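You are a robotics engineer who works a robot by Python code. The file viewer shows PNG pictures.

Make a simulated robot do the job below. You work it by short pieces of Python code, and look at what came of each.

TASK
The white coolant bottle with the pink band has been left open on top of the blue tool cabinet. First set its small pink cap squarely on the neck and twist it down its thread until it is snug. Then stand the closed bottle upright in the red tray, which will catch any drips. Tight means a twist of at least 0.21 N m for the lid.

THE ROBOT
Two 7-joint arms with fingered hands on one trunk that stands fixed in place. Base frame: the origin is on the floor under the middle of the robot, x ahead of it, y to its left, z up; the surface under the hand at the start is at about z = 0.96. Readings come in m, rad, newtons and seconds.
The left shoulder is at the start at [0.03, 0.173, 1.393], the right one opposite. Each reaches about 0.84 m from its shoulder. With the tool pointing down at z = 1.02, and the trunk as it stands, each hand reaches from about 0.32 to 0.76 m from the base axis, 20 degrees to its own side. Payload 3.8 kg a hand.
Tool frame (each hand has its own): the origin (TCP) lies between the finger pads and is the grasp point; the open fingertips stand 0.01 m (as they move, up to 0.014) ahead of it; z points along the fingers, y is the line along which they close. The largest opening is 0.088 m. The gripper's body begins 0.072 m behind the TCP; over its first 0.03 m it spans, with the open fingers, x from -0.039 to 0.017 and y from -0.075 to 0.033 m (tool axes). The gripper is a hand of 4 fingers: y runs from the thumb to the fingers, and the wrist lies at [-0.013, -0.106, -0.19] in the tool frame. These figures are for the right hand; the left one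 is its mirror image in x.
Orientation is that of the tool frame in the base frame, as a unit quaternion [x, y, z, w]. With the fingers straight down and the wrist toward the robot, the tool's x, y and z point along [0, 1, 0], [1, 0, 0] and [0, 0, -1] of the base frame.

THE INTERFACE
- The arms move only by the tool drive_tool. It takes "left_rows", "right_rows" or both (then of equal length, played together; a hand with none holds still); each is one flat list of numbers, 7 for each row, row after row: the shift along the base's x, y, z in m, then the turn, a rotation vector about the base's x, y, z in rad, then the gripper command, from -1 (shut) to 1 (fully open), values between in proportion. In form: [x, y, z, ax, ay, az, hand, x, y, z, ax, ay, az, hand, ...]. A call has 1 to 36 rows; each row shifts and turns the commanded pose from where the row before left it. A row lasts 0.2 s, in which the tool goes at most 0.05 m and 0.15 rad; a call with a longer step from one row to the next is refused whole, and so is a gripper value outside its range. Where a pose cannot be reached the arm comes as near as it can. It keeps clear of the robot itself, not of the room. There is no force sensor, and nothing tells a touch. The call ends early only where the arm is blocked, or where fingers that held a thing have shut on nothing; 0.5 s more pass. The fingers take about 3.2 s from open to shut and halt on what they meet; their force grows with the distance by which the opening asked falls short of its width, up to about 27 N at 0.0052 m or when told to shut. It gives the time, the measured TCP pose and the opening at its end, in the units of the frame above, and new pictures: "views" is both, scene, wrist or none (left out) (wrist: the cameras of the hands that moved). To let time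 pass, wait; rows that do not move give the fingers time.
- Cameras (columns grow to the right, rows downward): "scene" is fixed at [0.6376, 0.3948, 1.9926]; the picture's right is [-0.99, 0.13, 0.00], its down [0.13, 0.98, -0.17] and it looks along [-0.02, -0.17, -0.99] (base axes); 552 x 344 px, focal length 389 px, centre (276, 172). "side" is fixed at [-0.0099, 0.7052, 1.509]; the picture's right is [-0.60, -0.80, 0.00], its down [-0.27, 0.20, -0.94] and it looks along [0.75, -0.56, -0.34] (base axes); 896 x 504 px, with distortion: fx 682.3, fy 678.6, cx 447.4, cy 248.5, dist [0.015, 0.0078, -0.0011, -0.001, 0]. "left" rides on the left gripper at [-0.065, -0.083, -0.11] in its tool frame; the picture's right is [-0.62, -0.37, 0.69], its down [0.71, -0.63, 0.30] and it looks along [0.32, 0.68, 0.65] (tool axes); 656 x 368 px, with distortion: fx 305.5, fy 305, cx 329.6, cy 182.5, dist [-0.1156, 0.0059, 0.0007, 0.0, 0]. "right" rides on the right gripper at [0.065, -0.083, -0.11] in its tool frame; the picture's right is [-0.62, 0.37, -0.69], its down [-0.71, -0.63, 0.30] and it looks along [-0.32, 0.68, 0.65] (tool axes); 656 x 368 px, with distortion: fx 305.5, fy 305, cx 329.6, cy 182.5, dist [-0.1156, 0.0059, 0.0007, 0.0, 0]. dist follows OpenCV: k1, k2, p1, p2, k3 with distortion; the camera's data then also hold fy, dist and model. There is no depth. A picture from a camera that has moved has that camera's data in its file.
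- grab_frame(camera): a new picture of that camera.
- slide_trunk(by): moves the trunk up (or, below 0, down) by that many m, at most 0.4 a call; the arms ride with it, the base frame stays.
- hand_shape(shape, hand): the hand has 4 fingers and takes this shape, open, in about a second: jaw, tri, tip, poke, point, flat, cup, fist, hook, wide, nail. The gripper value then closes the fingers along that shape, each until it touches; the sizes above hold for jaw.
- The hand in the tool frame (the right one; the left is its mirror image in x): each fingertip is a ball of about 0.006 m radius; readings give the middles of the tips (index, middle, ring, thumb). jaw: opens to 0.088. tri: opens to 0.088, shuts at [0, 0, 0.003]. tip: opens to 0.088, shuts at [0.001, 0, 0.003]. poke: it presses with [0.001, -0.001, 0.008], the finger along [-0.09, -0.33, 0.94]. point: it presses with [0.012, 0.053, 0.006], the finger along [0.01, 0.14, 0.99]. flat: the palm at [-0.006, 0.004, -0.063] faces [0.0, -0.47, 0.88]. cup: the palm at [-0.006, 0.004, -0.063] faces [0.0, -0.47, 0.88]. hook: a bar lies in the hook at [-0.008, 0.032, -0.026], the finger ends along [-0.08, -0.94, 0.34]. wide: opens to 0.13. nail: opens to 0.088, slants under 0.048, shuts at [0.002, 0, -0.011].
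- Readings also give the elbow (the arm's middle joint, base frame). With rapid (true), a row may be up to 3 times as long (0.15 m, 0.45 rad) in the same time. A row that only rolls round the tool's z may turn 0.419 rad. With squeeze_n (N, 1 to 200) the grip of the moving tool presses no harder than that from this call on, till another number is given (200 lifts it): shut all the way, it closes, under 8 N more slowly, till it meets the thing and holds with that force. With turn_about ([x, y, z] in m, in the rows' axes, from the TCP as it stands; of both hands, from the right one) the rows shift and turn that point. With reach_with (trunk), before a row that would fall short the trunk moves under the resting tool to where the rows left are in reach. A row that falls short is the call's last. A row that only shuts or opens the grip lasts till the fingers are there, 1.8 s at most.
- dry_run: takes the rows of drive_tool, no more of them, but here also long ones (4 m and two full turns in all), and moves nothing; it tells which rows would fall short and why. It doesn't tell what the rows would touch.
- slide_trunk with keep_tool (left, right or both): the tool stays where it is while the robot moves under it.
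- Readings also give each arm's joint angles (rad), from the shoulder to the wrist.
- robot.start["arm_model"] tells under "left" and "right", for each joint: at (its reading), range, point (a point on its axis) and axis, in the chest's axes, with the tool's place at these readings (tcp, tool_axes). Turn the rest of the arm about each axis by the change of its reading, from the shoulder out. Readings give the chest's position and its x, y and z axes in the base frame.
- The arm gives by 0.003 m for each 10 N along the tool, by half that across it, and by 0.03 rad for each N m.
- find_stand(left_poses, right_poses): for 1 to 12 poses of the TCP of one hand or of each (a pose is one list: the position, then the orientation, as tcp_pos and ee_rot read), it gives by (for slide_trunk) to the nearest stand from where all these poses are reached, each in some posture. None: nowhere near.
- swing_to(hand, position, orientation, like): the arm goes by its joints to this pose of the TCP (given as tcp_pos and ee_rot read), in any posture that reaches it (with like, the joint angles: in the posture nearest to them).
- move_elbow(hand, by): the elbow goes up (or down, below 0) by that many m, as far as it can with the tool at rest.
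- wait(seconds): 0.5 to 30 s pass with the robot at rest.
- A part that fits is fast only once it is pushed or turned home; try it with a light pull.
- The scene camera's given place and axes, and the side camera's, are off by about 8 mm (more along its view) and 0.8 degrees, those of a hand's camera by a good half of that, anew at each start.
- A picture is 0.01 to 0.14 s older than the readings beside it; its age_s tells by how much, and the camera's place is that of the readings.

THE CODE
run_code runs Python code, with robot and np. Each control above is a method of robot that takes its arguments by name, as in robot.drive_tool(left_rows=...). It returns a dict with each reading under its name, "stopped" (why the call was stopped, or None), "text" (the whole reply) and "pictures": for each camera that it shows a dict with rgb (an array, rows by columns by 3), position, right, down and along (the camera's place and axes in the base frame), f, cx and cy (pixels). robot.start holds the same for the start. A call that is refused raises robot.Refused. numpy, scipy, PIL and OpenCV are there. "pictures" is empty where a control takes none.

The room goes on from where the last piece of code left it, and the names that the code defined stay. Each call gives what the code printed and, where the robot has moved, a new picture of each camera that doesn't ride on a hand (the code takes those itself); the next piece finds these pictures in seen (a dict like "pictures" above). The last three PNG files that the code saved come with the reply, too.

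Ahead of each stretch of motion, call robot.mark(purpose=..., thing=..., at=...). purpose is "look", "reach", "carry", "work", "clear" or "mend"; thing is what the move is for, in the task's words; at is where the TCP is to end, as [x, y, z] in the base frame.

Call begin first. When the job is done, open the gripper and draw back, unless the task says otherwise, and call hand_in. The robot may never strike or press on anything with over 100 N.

Request:
begin()

```text
The code runs in /workdir/runs/start0.
time: 0.0
left_tcp_pos: [0.316, 0.3905, 1.3635]
left_ee_rot: [0.708, 0.707, 0.0, 0.0]
left_finger_gap: 0.0878
left_shape: jaw
left_fingertips: [[-0.0043, 0.0491, 0.0015], [0.0094, 0.0505, 0.0029], [0.023, 0.0506, 0.0001], [0.0001, -0.0504, 0.0006]]
left_joint angles: [0.564, -0.246, -0.14, 2.246, 0.346, 0.464, -1.086]
left_elbow: [-0.0108, 0.264, 1.7035]
right_tcp_pos: [0.5934, 0.0202, 1.3048]
right_ee_rot: [0.706, 0.708, -0.001, 0.0]
right_finger_gap: 0.0876
right_shape: jaw
right_fingertips: [[0.0051, 0.0488, 0.0019], [-0.0092, 0.0503, 0.0032], [-0.0223, 0.0497, -0.0005], [0.0008, -0.0497, 0.001]]
right_joint angles: [-0.66, 0.817, -0.368, 1.503, -0.663, 0.463, 0.892]
right_elbow: [0.2399, -0.1007, 1.6286]
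trunk travel left (down, up): [-0.4, 0.19]
chest position: [0.0004, -0.0011, 1.3933]
chest axes: [[1.0, -0.0002, -0.0002], [0.0002, 1.0, -0.0001], [0.0002, 0.0001, 1.0]]
at 0 s; pictures: scene, side
```

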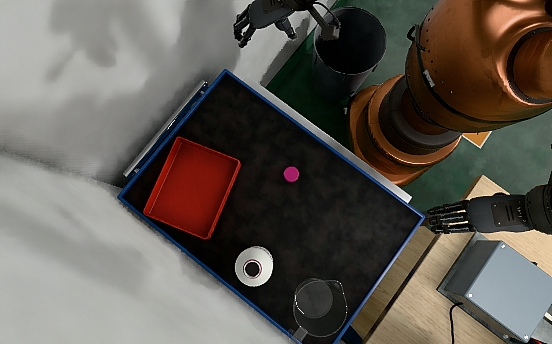

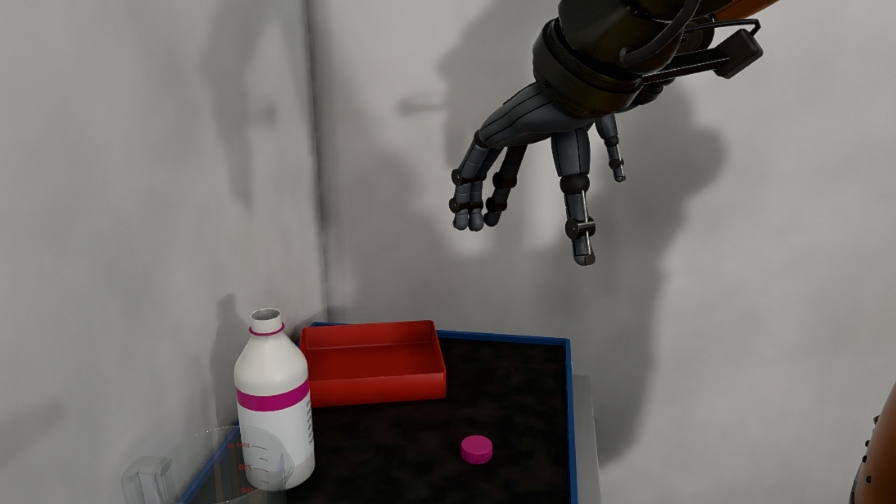

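```python
import cv2, json
from PIL import Image
s=robot.start
print(s.keys())
for k,v in s.items():
    if k not in('pictures','text'): print(k,v)
P=s['pictures']
for k,p in P.items():
    print(k,{a:b for a,b in p.items() if a!='rgb'})
def save(rgb,name,box=None,sc=1):
    im=Image.fromarray(np.asarray(rgb).astype(np.uint8))
    if box: im=im.crop(box)
    im=im.resize((int(im.width*sc),int(im.height*sc)),Image.BICUBIC)
    im.save(name)
save(P['scene']['rgb'],'a.png',(100,50,450,344),4)
save(P['side']['rgb'],'b.png',(100,280,620,504),3)
L=robot.grab_frame(camera='left');R=robot.grab_frame(camera='right')
print(L.keys())
save(np.vstack([L['pictures']['left']['rgb'],R['pictures']['right']['rgb']]),'c.png',None,1.5)
```

```text
dict_keys(['stopped', 'text', 'time', 'left_tcp_pos', 'left_ee_rot', 'left_finger_gap', 'left_shape', 'left_fingertips', 'left_joint angles', 'left_elbow', 'right_tcp_pos', 'right_ee_rot', 'right_finger_gap', 'right_shape', 'right_fingertips', 'right_joint angles', 'right_elbow', 'trunk travel left (down, up)', 'chest position', 'chest axes', 'pictures', 'arm_model'])
stopped None
time 0.0
left_tcp_pos [0.316, 0.3905, 1.3635]
left_ee_rot [0.708, 0.707, 0.0, 0.0]
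left_finger_gap 0.0878
left_shape jaw
left_fingertips [[-0.0043, 0.0491, 0.0015], [0.0094, 0.0505, 0.0029], [0.023, 0.0506, 0.0001], [0.0001, -0.0504, 0.0006]]
left_joint angles [0.564, -0.246, -0.14, 2.246, 0.346, 0.464, -1.086]
left_elbow [-0.0108, 0.264, 1.7035]
right_tcp_pos [0.5934, 0.0202, 1.3048]
right_ee_rot [0.706, 0.708, -0.001, 0.0]
right_finger_gap 0.0876
right_shape jaw
right_fingertips [[0.0051, 0.0488, 0.0019], [-0.0092, 0.0503, 0.0032], [-0.0223, 0.0497, -0.0005], [0.0008, -0.0497, 0.001]]
right_joint angles [-0.66, 0.817, -0.368, 1.503, -0.663, 0.463, 0.892]
right_elbow [0.2399, -0.1007, 1.6286]
trunk travel left (down, up) [-0.4, 0.19]
chest position [0.0004, -0.0011, 1.3933]
chest axes [[1.0, -0.0002, -0.0002], [0.0002, 1.0, -0.0001], [0.0002, 0.0001, 1.0]]
arm_model {'left': {'at': [0.56339, -0.24644, -0.13928, 2.24589, 0.34627, 0.46373, -1.08542], 'range': [[-2.25147, 2.25147], [-1.46608, 2.05949], [-2.56563, 2.56563], [0.03491, 2.56563], [-2.86234, 2.86234], [-2.00713, 2.00713], [-3.00197, 3.00197]], 'point': [[0.0297, 0.1191, -0.1483], [0.0297, 0.1733, 0.0003], [0.0097, 0.1936, 0.0927], [-0.0107, 0.265, 0.3088], [0.0671, 0.3234, 0.2795], [0.2098, 0.4035, 0.1603], [0.2519, 0.4035, 0.1044]], 'axis': [[-0.0002, 0.3428, 0.9394], [-0.534, 0.7942, -0.2899], [0.2065, -0.2101, -0.9557], [-0.6426, 0.7074, -0.2943], [-0.705, -0.3955, 0.5886], [-0.7063, 0.4666, -0.5324], [-0.6019, 0.0, 0.7986]], 'slides': [False, False, False, False, False, False, False], 'tcp': [0.3157, 0.3909, -0.0295], 'tool_axes': [[0.0002, 1.0, 0.0001], [1.0, -0.0002, 0.0001], [0.0001, 0.0001, -1.0]]}, 'right': {'at': [-0.66043, 0.81647, -0.36739, 1.50273, -0.66323, 0.46234, 0.89169], 'range': [[-2.25147, 2.25147], [-1.46608, 2.05949], [-2.56563, 2.56563], [0.03491, 2.56563], [-2.86234,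 2.86234], [-2.00713, 2.00713], [-3.00197, 3.00197]], 'point': [[0.0297, -0.1194, -0.1483], [0.0297, -0.1736, 0.0002], [0.0853, -0.1557, 0.0773], [0.2409, -0.102, 0.2358], [0.3322, -0.0632, 0.2134], [0.4865, 0.007, 0.1029], [0.5286, 0.007, 0.047]], 'axis': [[0.0002, 0.343, -0.9393], [-0.6136, 0.7418, 0.2707], [0.5753, 0.1851, 0.7967], [-0.3784, 0.9238, 0.0586], [0.7626, 0.3469, -0.546], [-0.6212, 0.6283, -0.4683], [0.602, 0.0, -0.7985]], 'slides': [False, False, False, False, False, False, False], 'tcp': [0.5924, 0.0196, -0.0869], 'tool_axes': [[0.0002, 1.0, 0.0001], [1.0, -0.0002, 0.0002], [0.0002, 0.0001, -1.0]]}}
scene {'position': array([0.6376, 0.3948, 1.9926]), 'right': array([-0.9918,  0.1276,  0.    ]), 'down': array([ 0.1258,  0.9779, -0.1672]), 'along': array([-0.0213, -0.1659, -0.9859]), 'f': 389.3, 'cx': 276.0, 'cy': 172.0, 'age_s': 0.082}
right {'position': array([0.5106, 0.0865, 1.4148]), 'right': array([ 0.3687, -0.6193,  0.6932]), 'down': array([-0.6303, -0.7146, -0.3033]), 'along': array([ 0.6833, -0.3251, -0.6538]), 'f': 305.5, 'cx': 329.6, 'cy': 182.5, 'fy': 305.0, 'dist': array([-0.1156,  0.0059,  0.0007,  0.    ,  0.    ]), 'model': 'radial', 'age_s': 0.05}
left {'position': array([0.2339, 0.3249, 1.472 ]), 'right': array([-0.3686, -0.6201, -0.6925]), 'down': array([-0.6297,  0.7146, -0.3046]), 'along': array([ 0.6838,  0.3238, -0.6539]), 'f': 305.5, 'cx': 329.6, 'cy': 182.5, 'fy': 305.0, 'dist': array([-0.1156,  0.0059,  0.0007,  0.    ,  0.    ]), 'model': 'radial', 'age_s': 0.042}
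side {'position': array([-0.0099,  0.7052,  1.509 ]), 'right': array([-0.5992, -0.8006,  0.    ]), 'down': array([-0.2724,  0.2039, -0.9403]), 'along': array([ 0.7528, -0.5635, -0.3403]), 'f': 682.3, 'cx': 447.4, 'cy': 248.5, 'fy': 678.6, 'dist': array([ 0.015 ,  0.0078, -0.0011, -0.001 ,  0.    ]), 'model': 'radial', 'age_s': 0.06}
dict_keys(['stopped', 'text', 'taken', 'pictures'])
at 0 s; pictures: a.png, b.png, c.png
```

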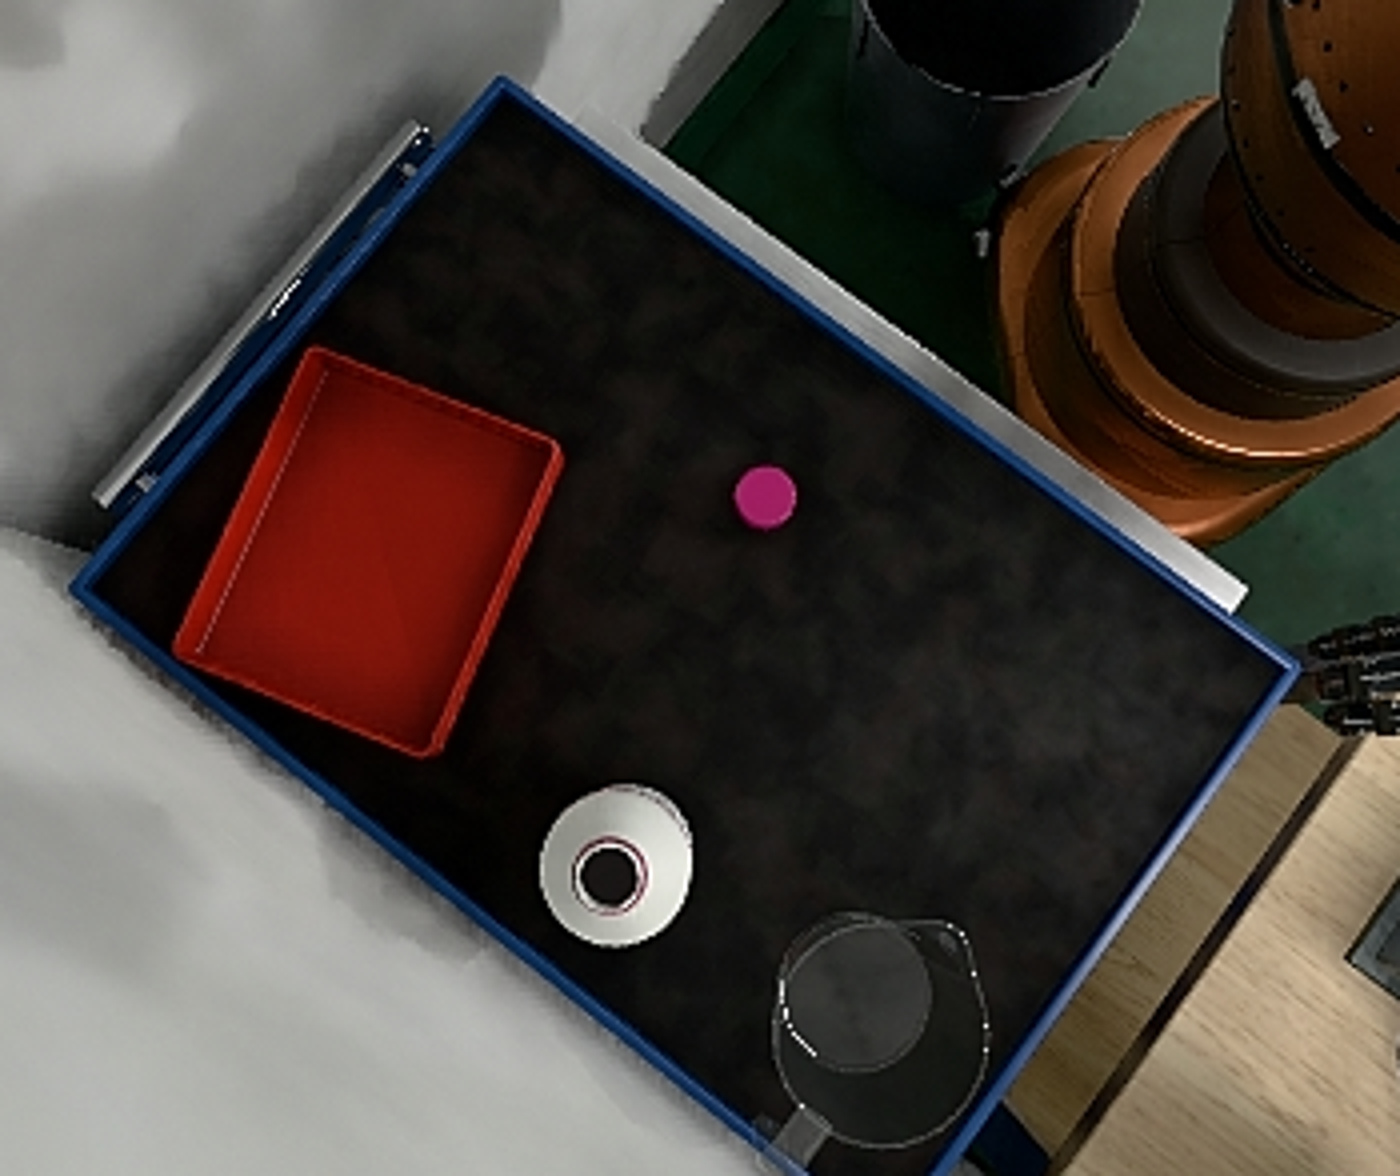

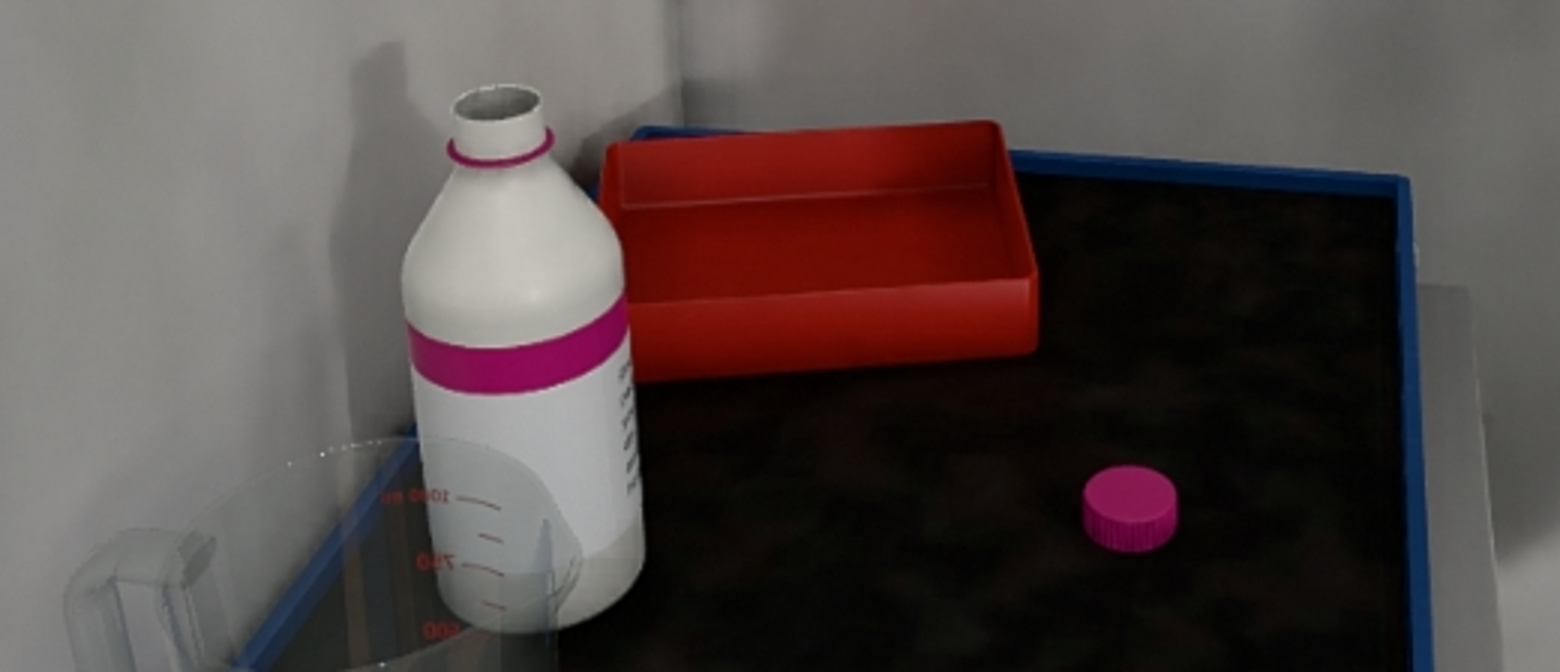

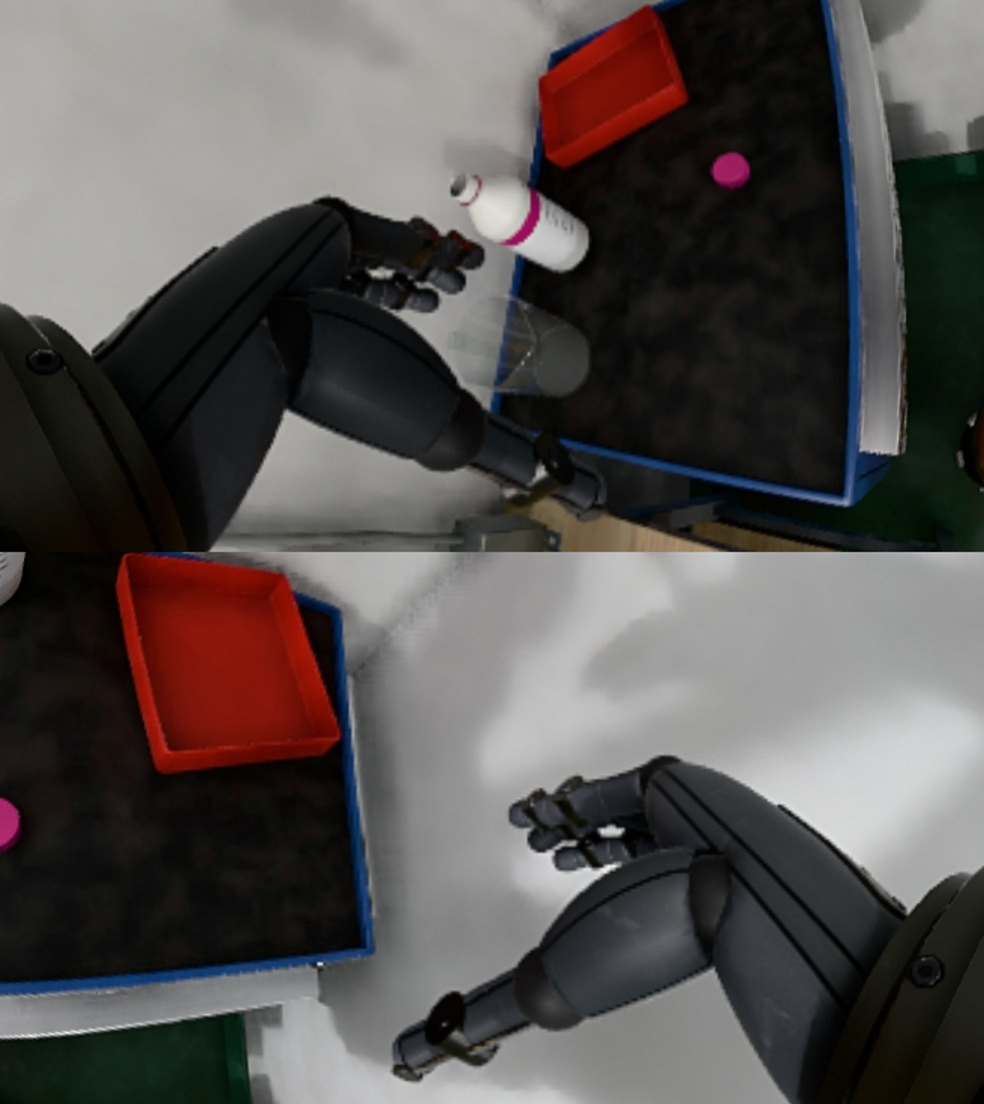

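```python
from scipy.spatial.transform import Rotation as Rot
from scipy.optimize import least_squares
np.set_printoptions(precision=4,suppress=True)
def Kd(p):
    K=np.array([[p['f'],0,p['cx']],[0,p.get('fy',p['f']),p['cy']],[0,0,1.]])
    return K,np.array(p.get('dist',np.zeros(5)),float)
def Rc(p): return np.array([p['right'],p['down'],p['along']]).T
def ray(p,uv):
    K,d=Kd(p)
    n=cv2.undistortPointsIter(np.array([[uv]],float),K,d,None,None,(3,100,1e-9))[0,0]
    v=Rc(p)@np.array([n[0],n[1],1]); return np.array(p['position']),v/np.linalg.norm(v)
def proj(p,X):
    K,d=Kd(p); X=np.atleast_2d(X).astype(float)
    c=(X-p['position'])@Rc(p)
    return cv2.projectPoints(c,np.zeros(3),np.zeros(3),K,d)[0][:,0]
def onz(p,uv,z):
    o,v=ray(p,uv); return o+v*(z-o[2])/v[2]
def tri(obs):
    A=np.zeros((3,3));b=np.zeros(3)
    for p,uv in obs:
        o,v=ray(p,uv);M=np.eye(3)-np.outer(v,v);A+=M;b+=M@o
    X=np.linalg.solve(A,b)
    return X,[np.round(proj(p,X)[0]-uv,1) for p,uv in obs]
P0=dict(P); P0['left']=L['pictures']['left'];P0['right']=R['pictures']['right']
sc,sd,lf,rt=P0['scene'],P0['side'],P0['left'],P0['right']
a=lambda u,v:(100+u/4-.5,50+v/4-.5); b=lambda u,v:(100+u/3-.5,280+v/3-.5); c=lambda u,v:(u/1.5-.5,v/1.5-.5); d=lambda u,v:(u/1.5-.5,v/1.5-368.5)
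print('cap',tri([(sc,a(766,497)),(sd,b(1130,493)),(lf,c(730,167))]))
print('neck',tri([(sc,a(609,877)),(sd,b(497,103)),(lf,c(459,185))]))
print('tray1',tri([(sc,a(562,445)),(sd,b(1036,275)),(lf,c(683,94)),(rt,d(165,752))]))
print('tray2',tri([(sc,a(310,349)),(sd,b(997,122)),(lf,c(649,8)),(rt,d(338,738))]))
print('tray3',tri([(sc,a(175,655)),(sd,b(609,144)),(lf,c(540,80)),(rt,d(283,572))]))
print('tray4',tri([(sc,a(436,757)),(lf,c(546,154)),(rt,d(124,556))]))
print('cab1',tri([(sc,a(503,77)),(sd,b(1408,178)),(rt,d(373,950))]))
print('cab2',tri([(sc,a(72,590)),(sd,b(637,127)),(rt,d(341,609))]))
print('cab3',tri([(sc,a(1300,664)),(lf,c(849,502))]))
for uv in [(857,995)]: print('jug bottom',onz(sc,a(*uv),.965))
print('spout',tri([(sc,a(960,928)),(sd,b(580,560))]))
for uv in [(775,1030),(990,1040),(880,1147),(880,922),(960,928)]: print('jug rim',onz(sc,a(*uv),1.11))
save(lf['rgb'],'a.png',(280,0,620,350),4)
save(sd['rgb'],'b.png',(420,0,800,280),3)
save(sc['rgb'],'c.png',None,2.5)
```

```text
cap (array([0.5743, 0.2276, 0.9636]), [array([ 0.4, -1.5]), array([-4.2, -0.9]), array([1.1, 0.9])])
neck (array([0.6926, 0.449 , 1.1727]), [array([ 1. , -0.6]), array([-5.1, -2.7]), array([ 2.7, -0.5])])
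tray1 (array([0.6988, 0.1857, 0.994 ]), [array([ 2.6, -0.1]), array([-3.4,  2.9]), array([-2.1, -2.8]), array([2.7, 2.5])])
tray2 (array([0.8566, 0.0991, 0.9963]), [array([ 2.3, -0.8]), array([-4.3, -0.6]), array([1.4, 0.9]), array([ 3.8, -0.3])])
tray3 (array([0.9579, 0.2888, 1.0023]), [array([ 2.1, -0.9]), array([-3.4, -2.5]), array([0.6, 2. ]), array([3.5, 1.4])])
tray4 (array([0.803 , 0.3721, 1.0082]), [array([ 0.6, -1.3]), array([1.2, 2.1]), array([ 3.1, -3.6])])
cab1 (array([ 0.7152, -0.0927,  0.9567]), [array([ 1.5, -0.7]), array([-3.6,  0.9]), array([2.2, 0.9])])
cab2 (array([1.0381, 0.2339, 0.9614]), [array([ 1.3, -0.4]), array([-2.4, -0.4]), array([1.3, 1. ])])
cab3 (array([0.2373, 0.389 , 0.9522]), [array([0.5, 0.8]), array([ 1. , -1.6])])
jug bottom [0.5618 0.5564 0.965 ]
spout (array([0.5079, 0.5041, 1.0958]), [array([ 0.4, -1.7]), array([-4.1,  0.4])])
jug rim [0.6193 0.546  1.11  ]
jug rim [0.5044 0.5661 1.11  ]
jug rim [0.5716 0.6128 1.11  ]
jug rim [0.5545 0.4971 1.11  ]
jug rim [0.5114 0.5059 1.11  ]
at 0 s; pictures: a.png, b.png, c.png
```

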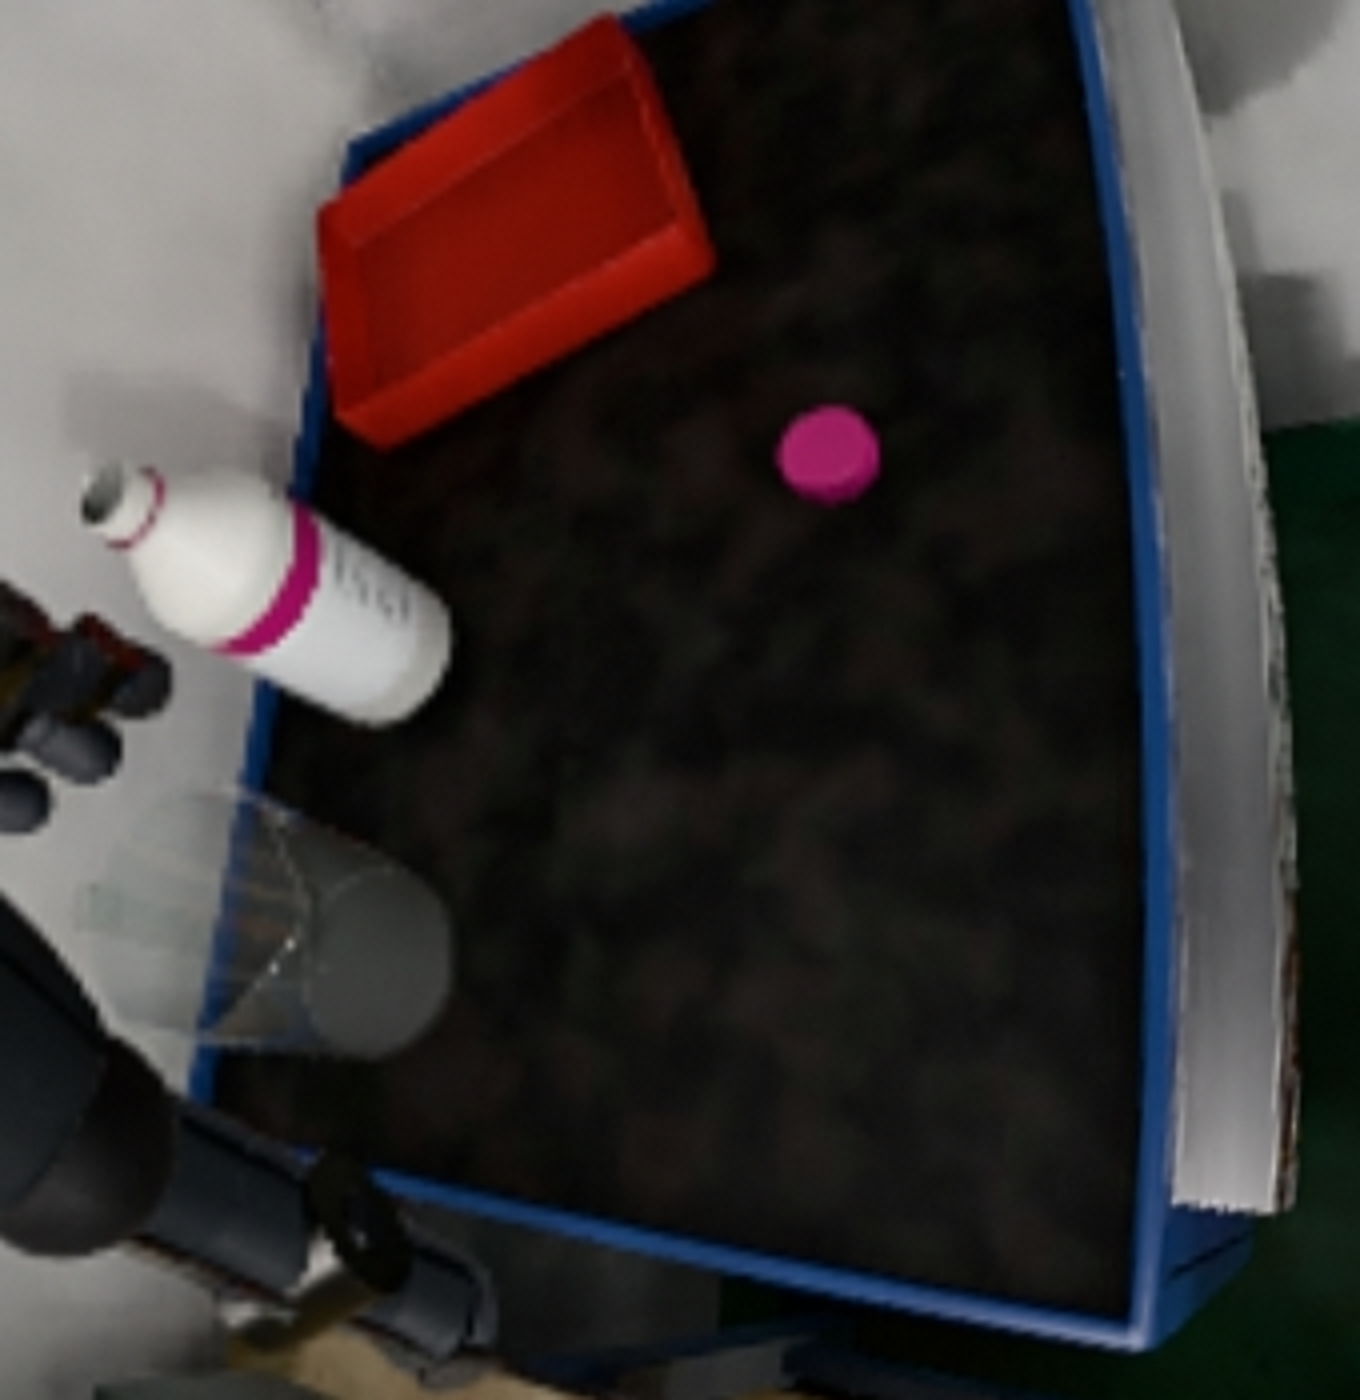

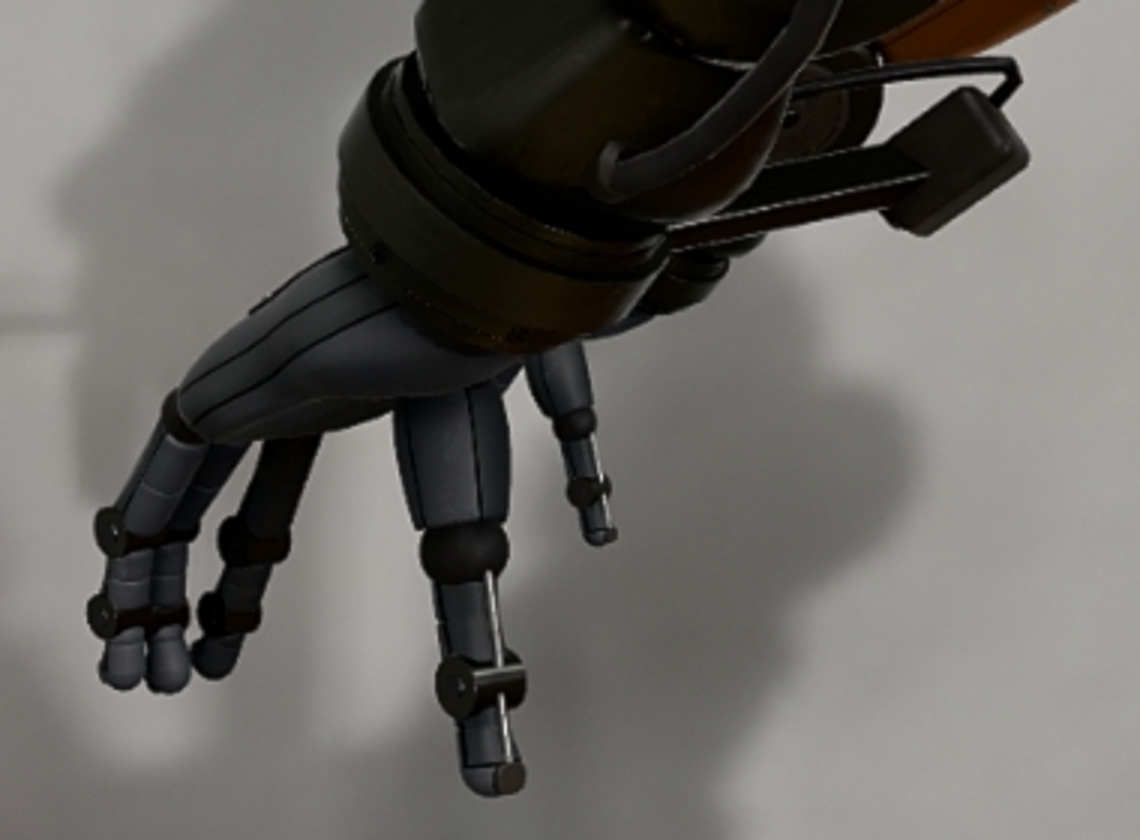

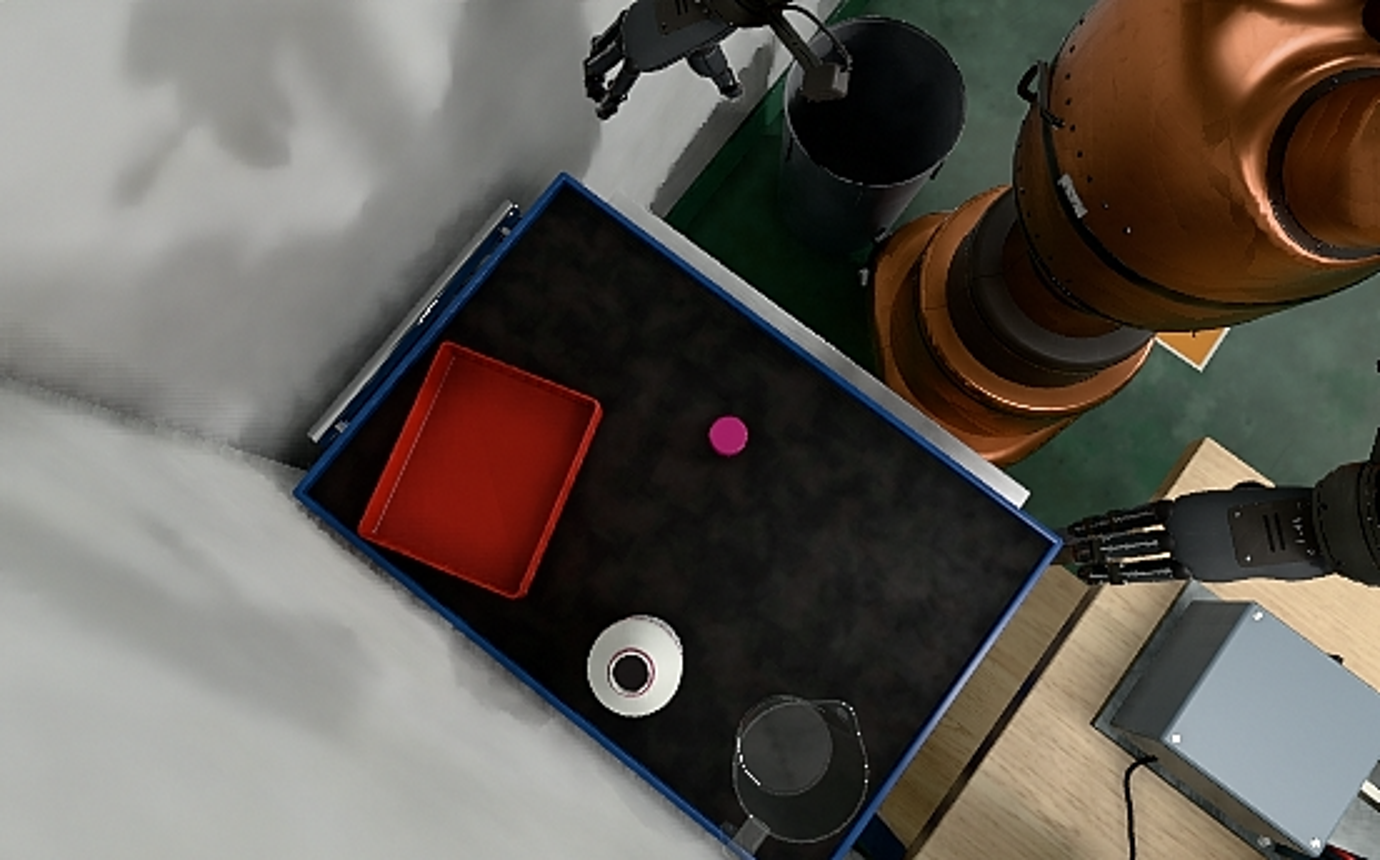

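```python
from PIL import ImageDraw
def pose(s,h): return np.array(s[h+'_tcp_pos']),Rot.from_quat(s[h+'_ee_rot']).as_matrix()
def tips(s,h):
    p,Rm=pose(s,h); return p+np.array(s[h+'_fingertips'])@Rm.T
def crop(p,box,k,circ=(),pts=(),gam=1.0,lines=()):
    rgb=(255*(np.asarray(p['rgb'])/255.)**gam).astype(np.uint8)
    im=Image.fromarray(rgb).crop(box); im=im.resize((int(im.width*k),int(im.height*k)),Image.BICUBIC)
    D=ImageDraw.Draw(im)
    T=lambda uv:((uv[0]+.5-box[0])*k,(uv[1]+.5-box[1])*k)
    for X,r in circ:
        z=(X-p['position'])@p['along']
        if z<=0: continue
        u,v=T(proj(p,X)[0]); rr=r*p['f']/z*k
        D.ellipse([u-rr,v-rr,u+rr,v+rr],outline=(0,255,0))
    for X in pts:
        u,v=T(proj(p,X)[0]); D.ellipse([u-1.5,v-1.5,u+1.5,v+1.5],fill=(0,255,255))
    for Ls in lines:
        D.line([T(q) for q in proj(p,Ls)],fill=(0,255,0))
    return im
def hcat(ims,name):
    W=sum(i.width for i in ims);H=max(i.height for i in ims);o=Image.new('RGB',(W,H));x=0
    for i in ims:o.paste(i,(x,0));x+=i.width
    o.save(name)
S0=robot.start
C=[(X,.006) for h in('left','right') for X in tips(S0,h)]
crop(sd,(440,150,640,280),7,C,gam=.6).save('a.png')
hcat([crop(sc,(225,0,305,60),9,C,gam=.6),crop(sc,(410,185,490,245),9,C,gam=.6)],'b.png')
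hcat([crop(lf,(250,130,420,360),4,C[:4],gam=.6),crop(rt,(240,130,410,360),4,C[4:],gam=.6)],'c.png')
r=robot.dry_run(left_rows=[0.1,0,-0.1,0,0,0,1]);print(r)
```

```text
{'stopped': None, 'text': 'every row is in reach\nleft fingertips at the last pose, as now bent (base frame): [[0.465, 0.386, 1.261], [0.466, 0.4, 1.26], [0.466, 0.414, 1.263], [0.366, 0.391, 1.262]]', 'every row is in reach': '', 'left fingertips at the last pose, as now bent (base frame)': [[0.465, 0.386, 1.261], [0.466, 0.4, 1.26], [0.466, 0.414, 1.263], [0.366, 0.391, 1.262]], 'pictures': {}}
at 0 s; pictures: scene, side, a.png, b.png, c.png
```

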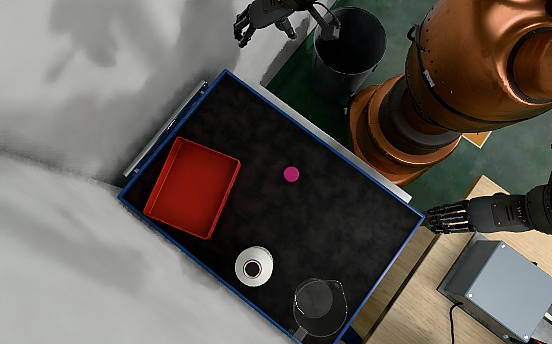

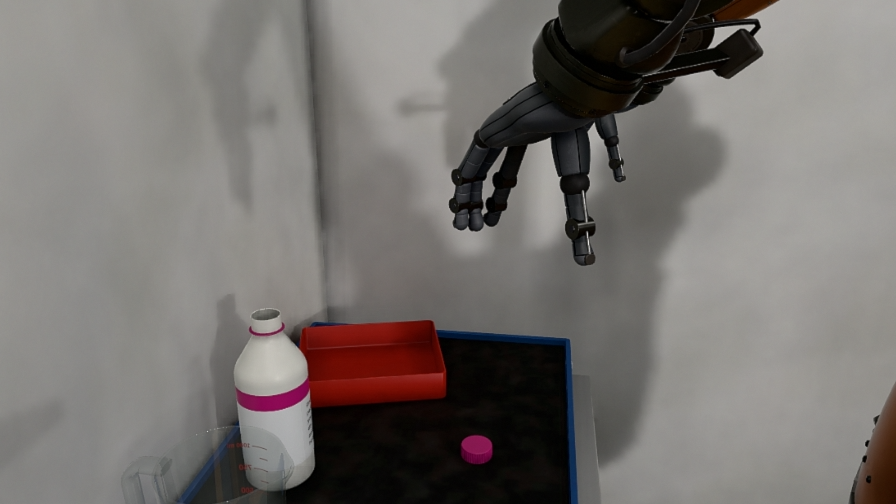

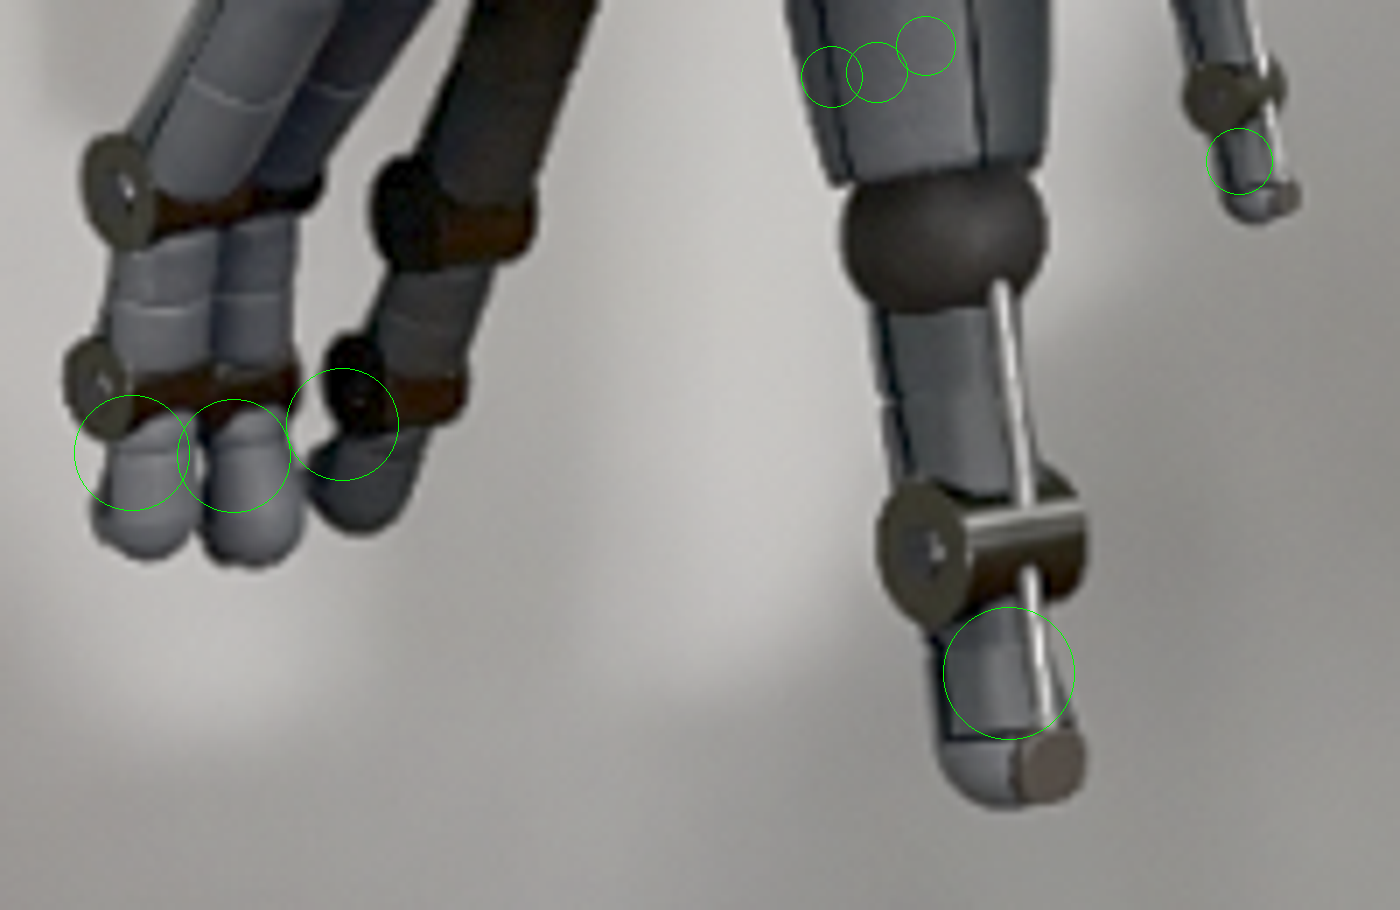

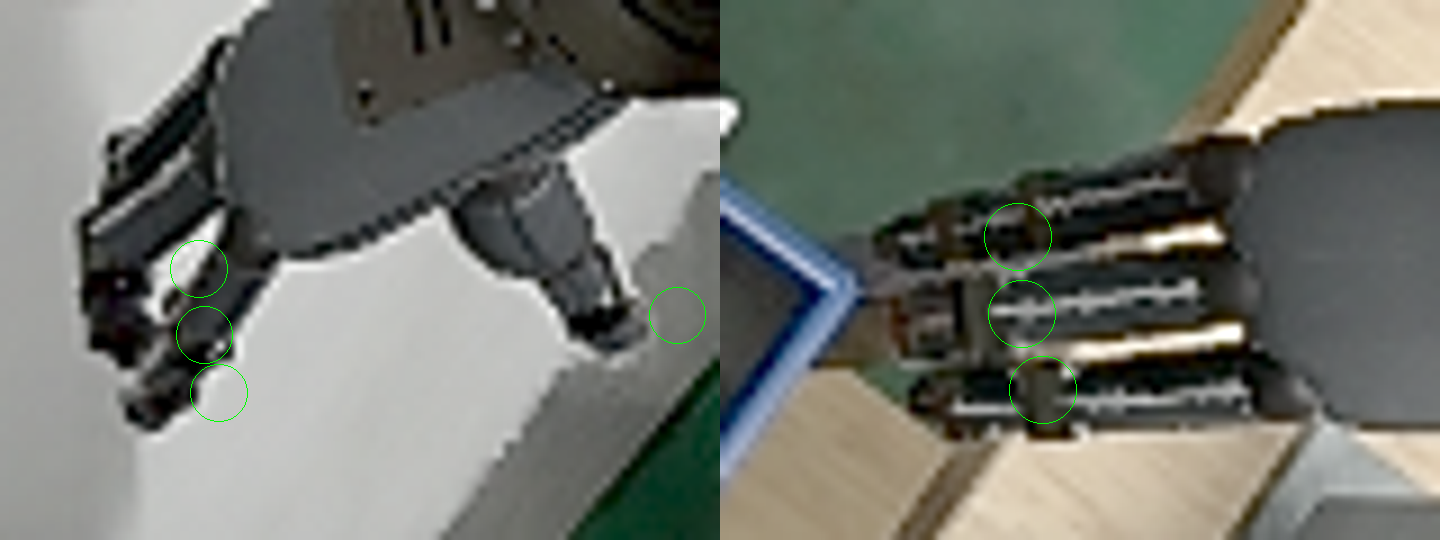

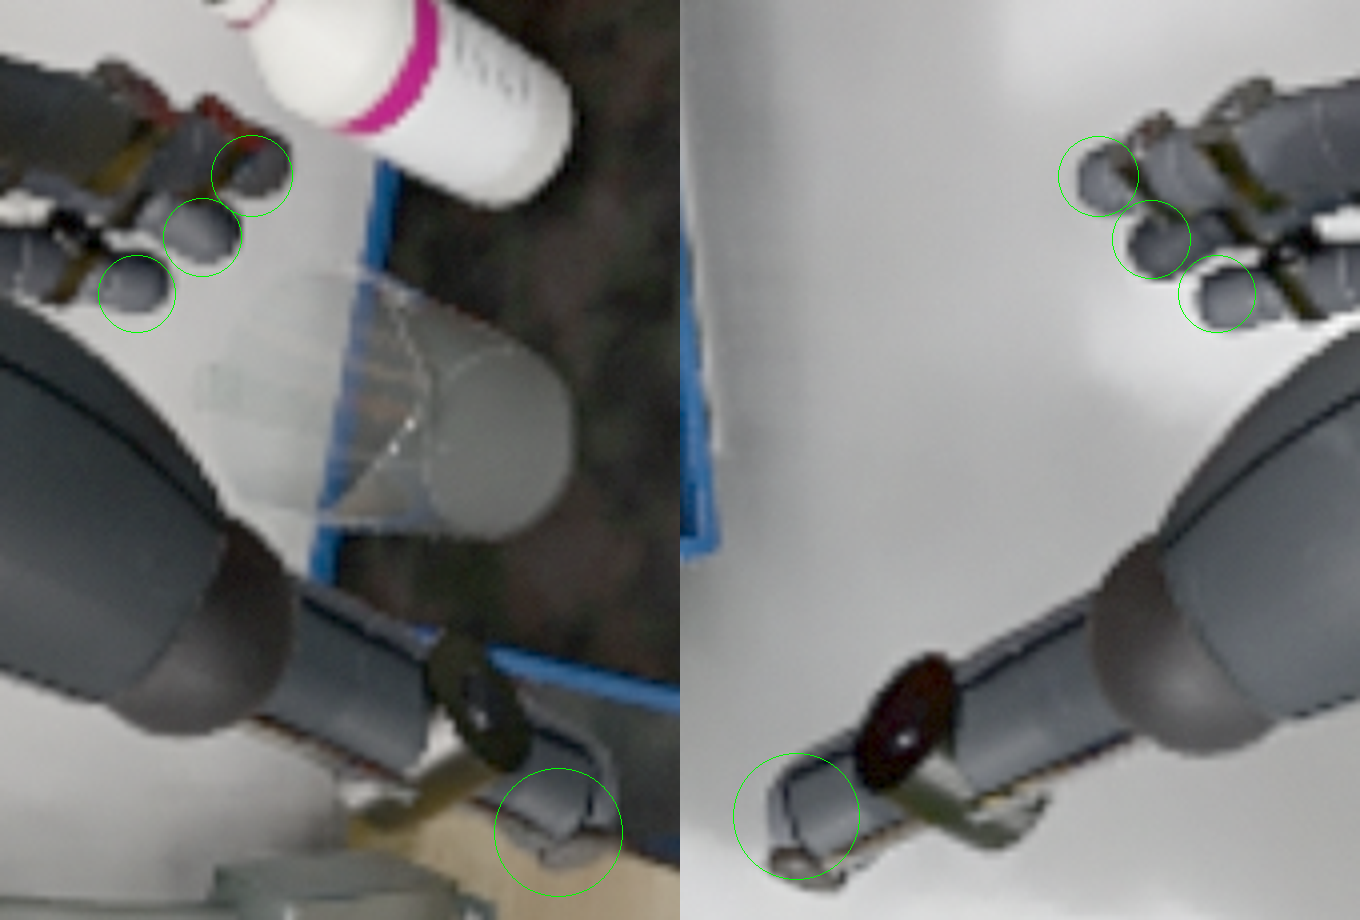

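```python
def avg(cam,n=4):
    ps=[robot.grab_frame(camera=cam)['pictures'][cam] for i in range(n)]
    p=dict(ps[-1]); p['rgb']=np.mean([q['rgb'] for q in ps],0); p['cam']=cam; return p
A0={k:avg(k) for k in('scene','side','left','right')}
pts0=dict(cab1=[.7152,-.0927,.9567],cab2=[1.0381,.2339,.9614],cab3=[.2373,.389,.9522],cap=[.5743,.2276,.9636],neck=[.6926,.449,1.1727])
o=Image.new('RGB',(5*320,4*320))
for i,k in enumerate(A0):
    for j,n in enumerate(pts0):
        uv=np.round(proj(A0[k],pts0[n])[0]).astype(int)
        H,W=A0[k]['rgb'].shape[:2]
        if -10<uv[0]<W+10 and -10<uv[1]<H+10:
            box=(uv[0]-20,uv[1]-20,uv[0]+20,uv[1]+20); print(k,n,box[:2])
            o.paste(crop(A0[k],box,8,gam=.7),(j*320,i*320))
o.save('a.png')
```

```text
scene cab1 (np.int64(207), np.int64(48))
scene cab2 (np.int64(99), np.int64(177))
scene cab3 (np.int64(405), np.int64(196))
scene cap (np.int64(271), np.int64(152))
scene neck (np.int64(233), np.int64(248))
side cab1 (np.int64(545), np.int64(320))
side cab2 (np.int64(289), np.int64(301))
side cap (np.int64(452), np.int64(423))
side neck (np.int64(240), np.int64(291))
left cab2 (np.int64(349), np.int64(18))
left cab3 (np.int64(547), np.int64(313))
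left cap (np.int64(467), np.int64(92))
left neck (np.int64(288), np.int64(102))
right cab1 (np.int64(230), np.int64(246))
right cab2 (np.int64(208), np.int64(18))
right cap (np.int64(-15), np.int64(159))
at 0 s; pictures: a.png
```

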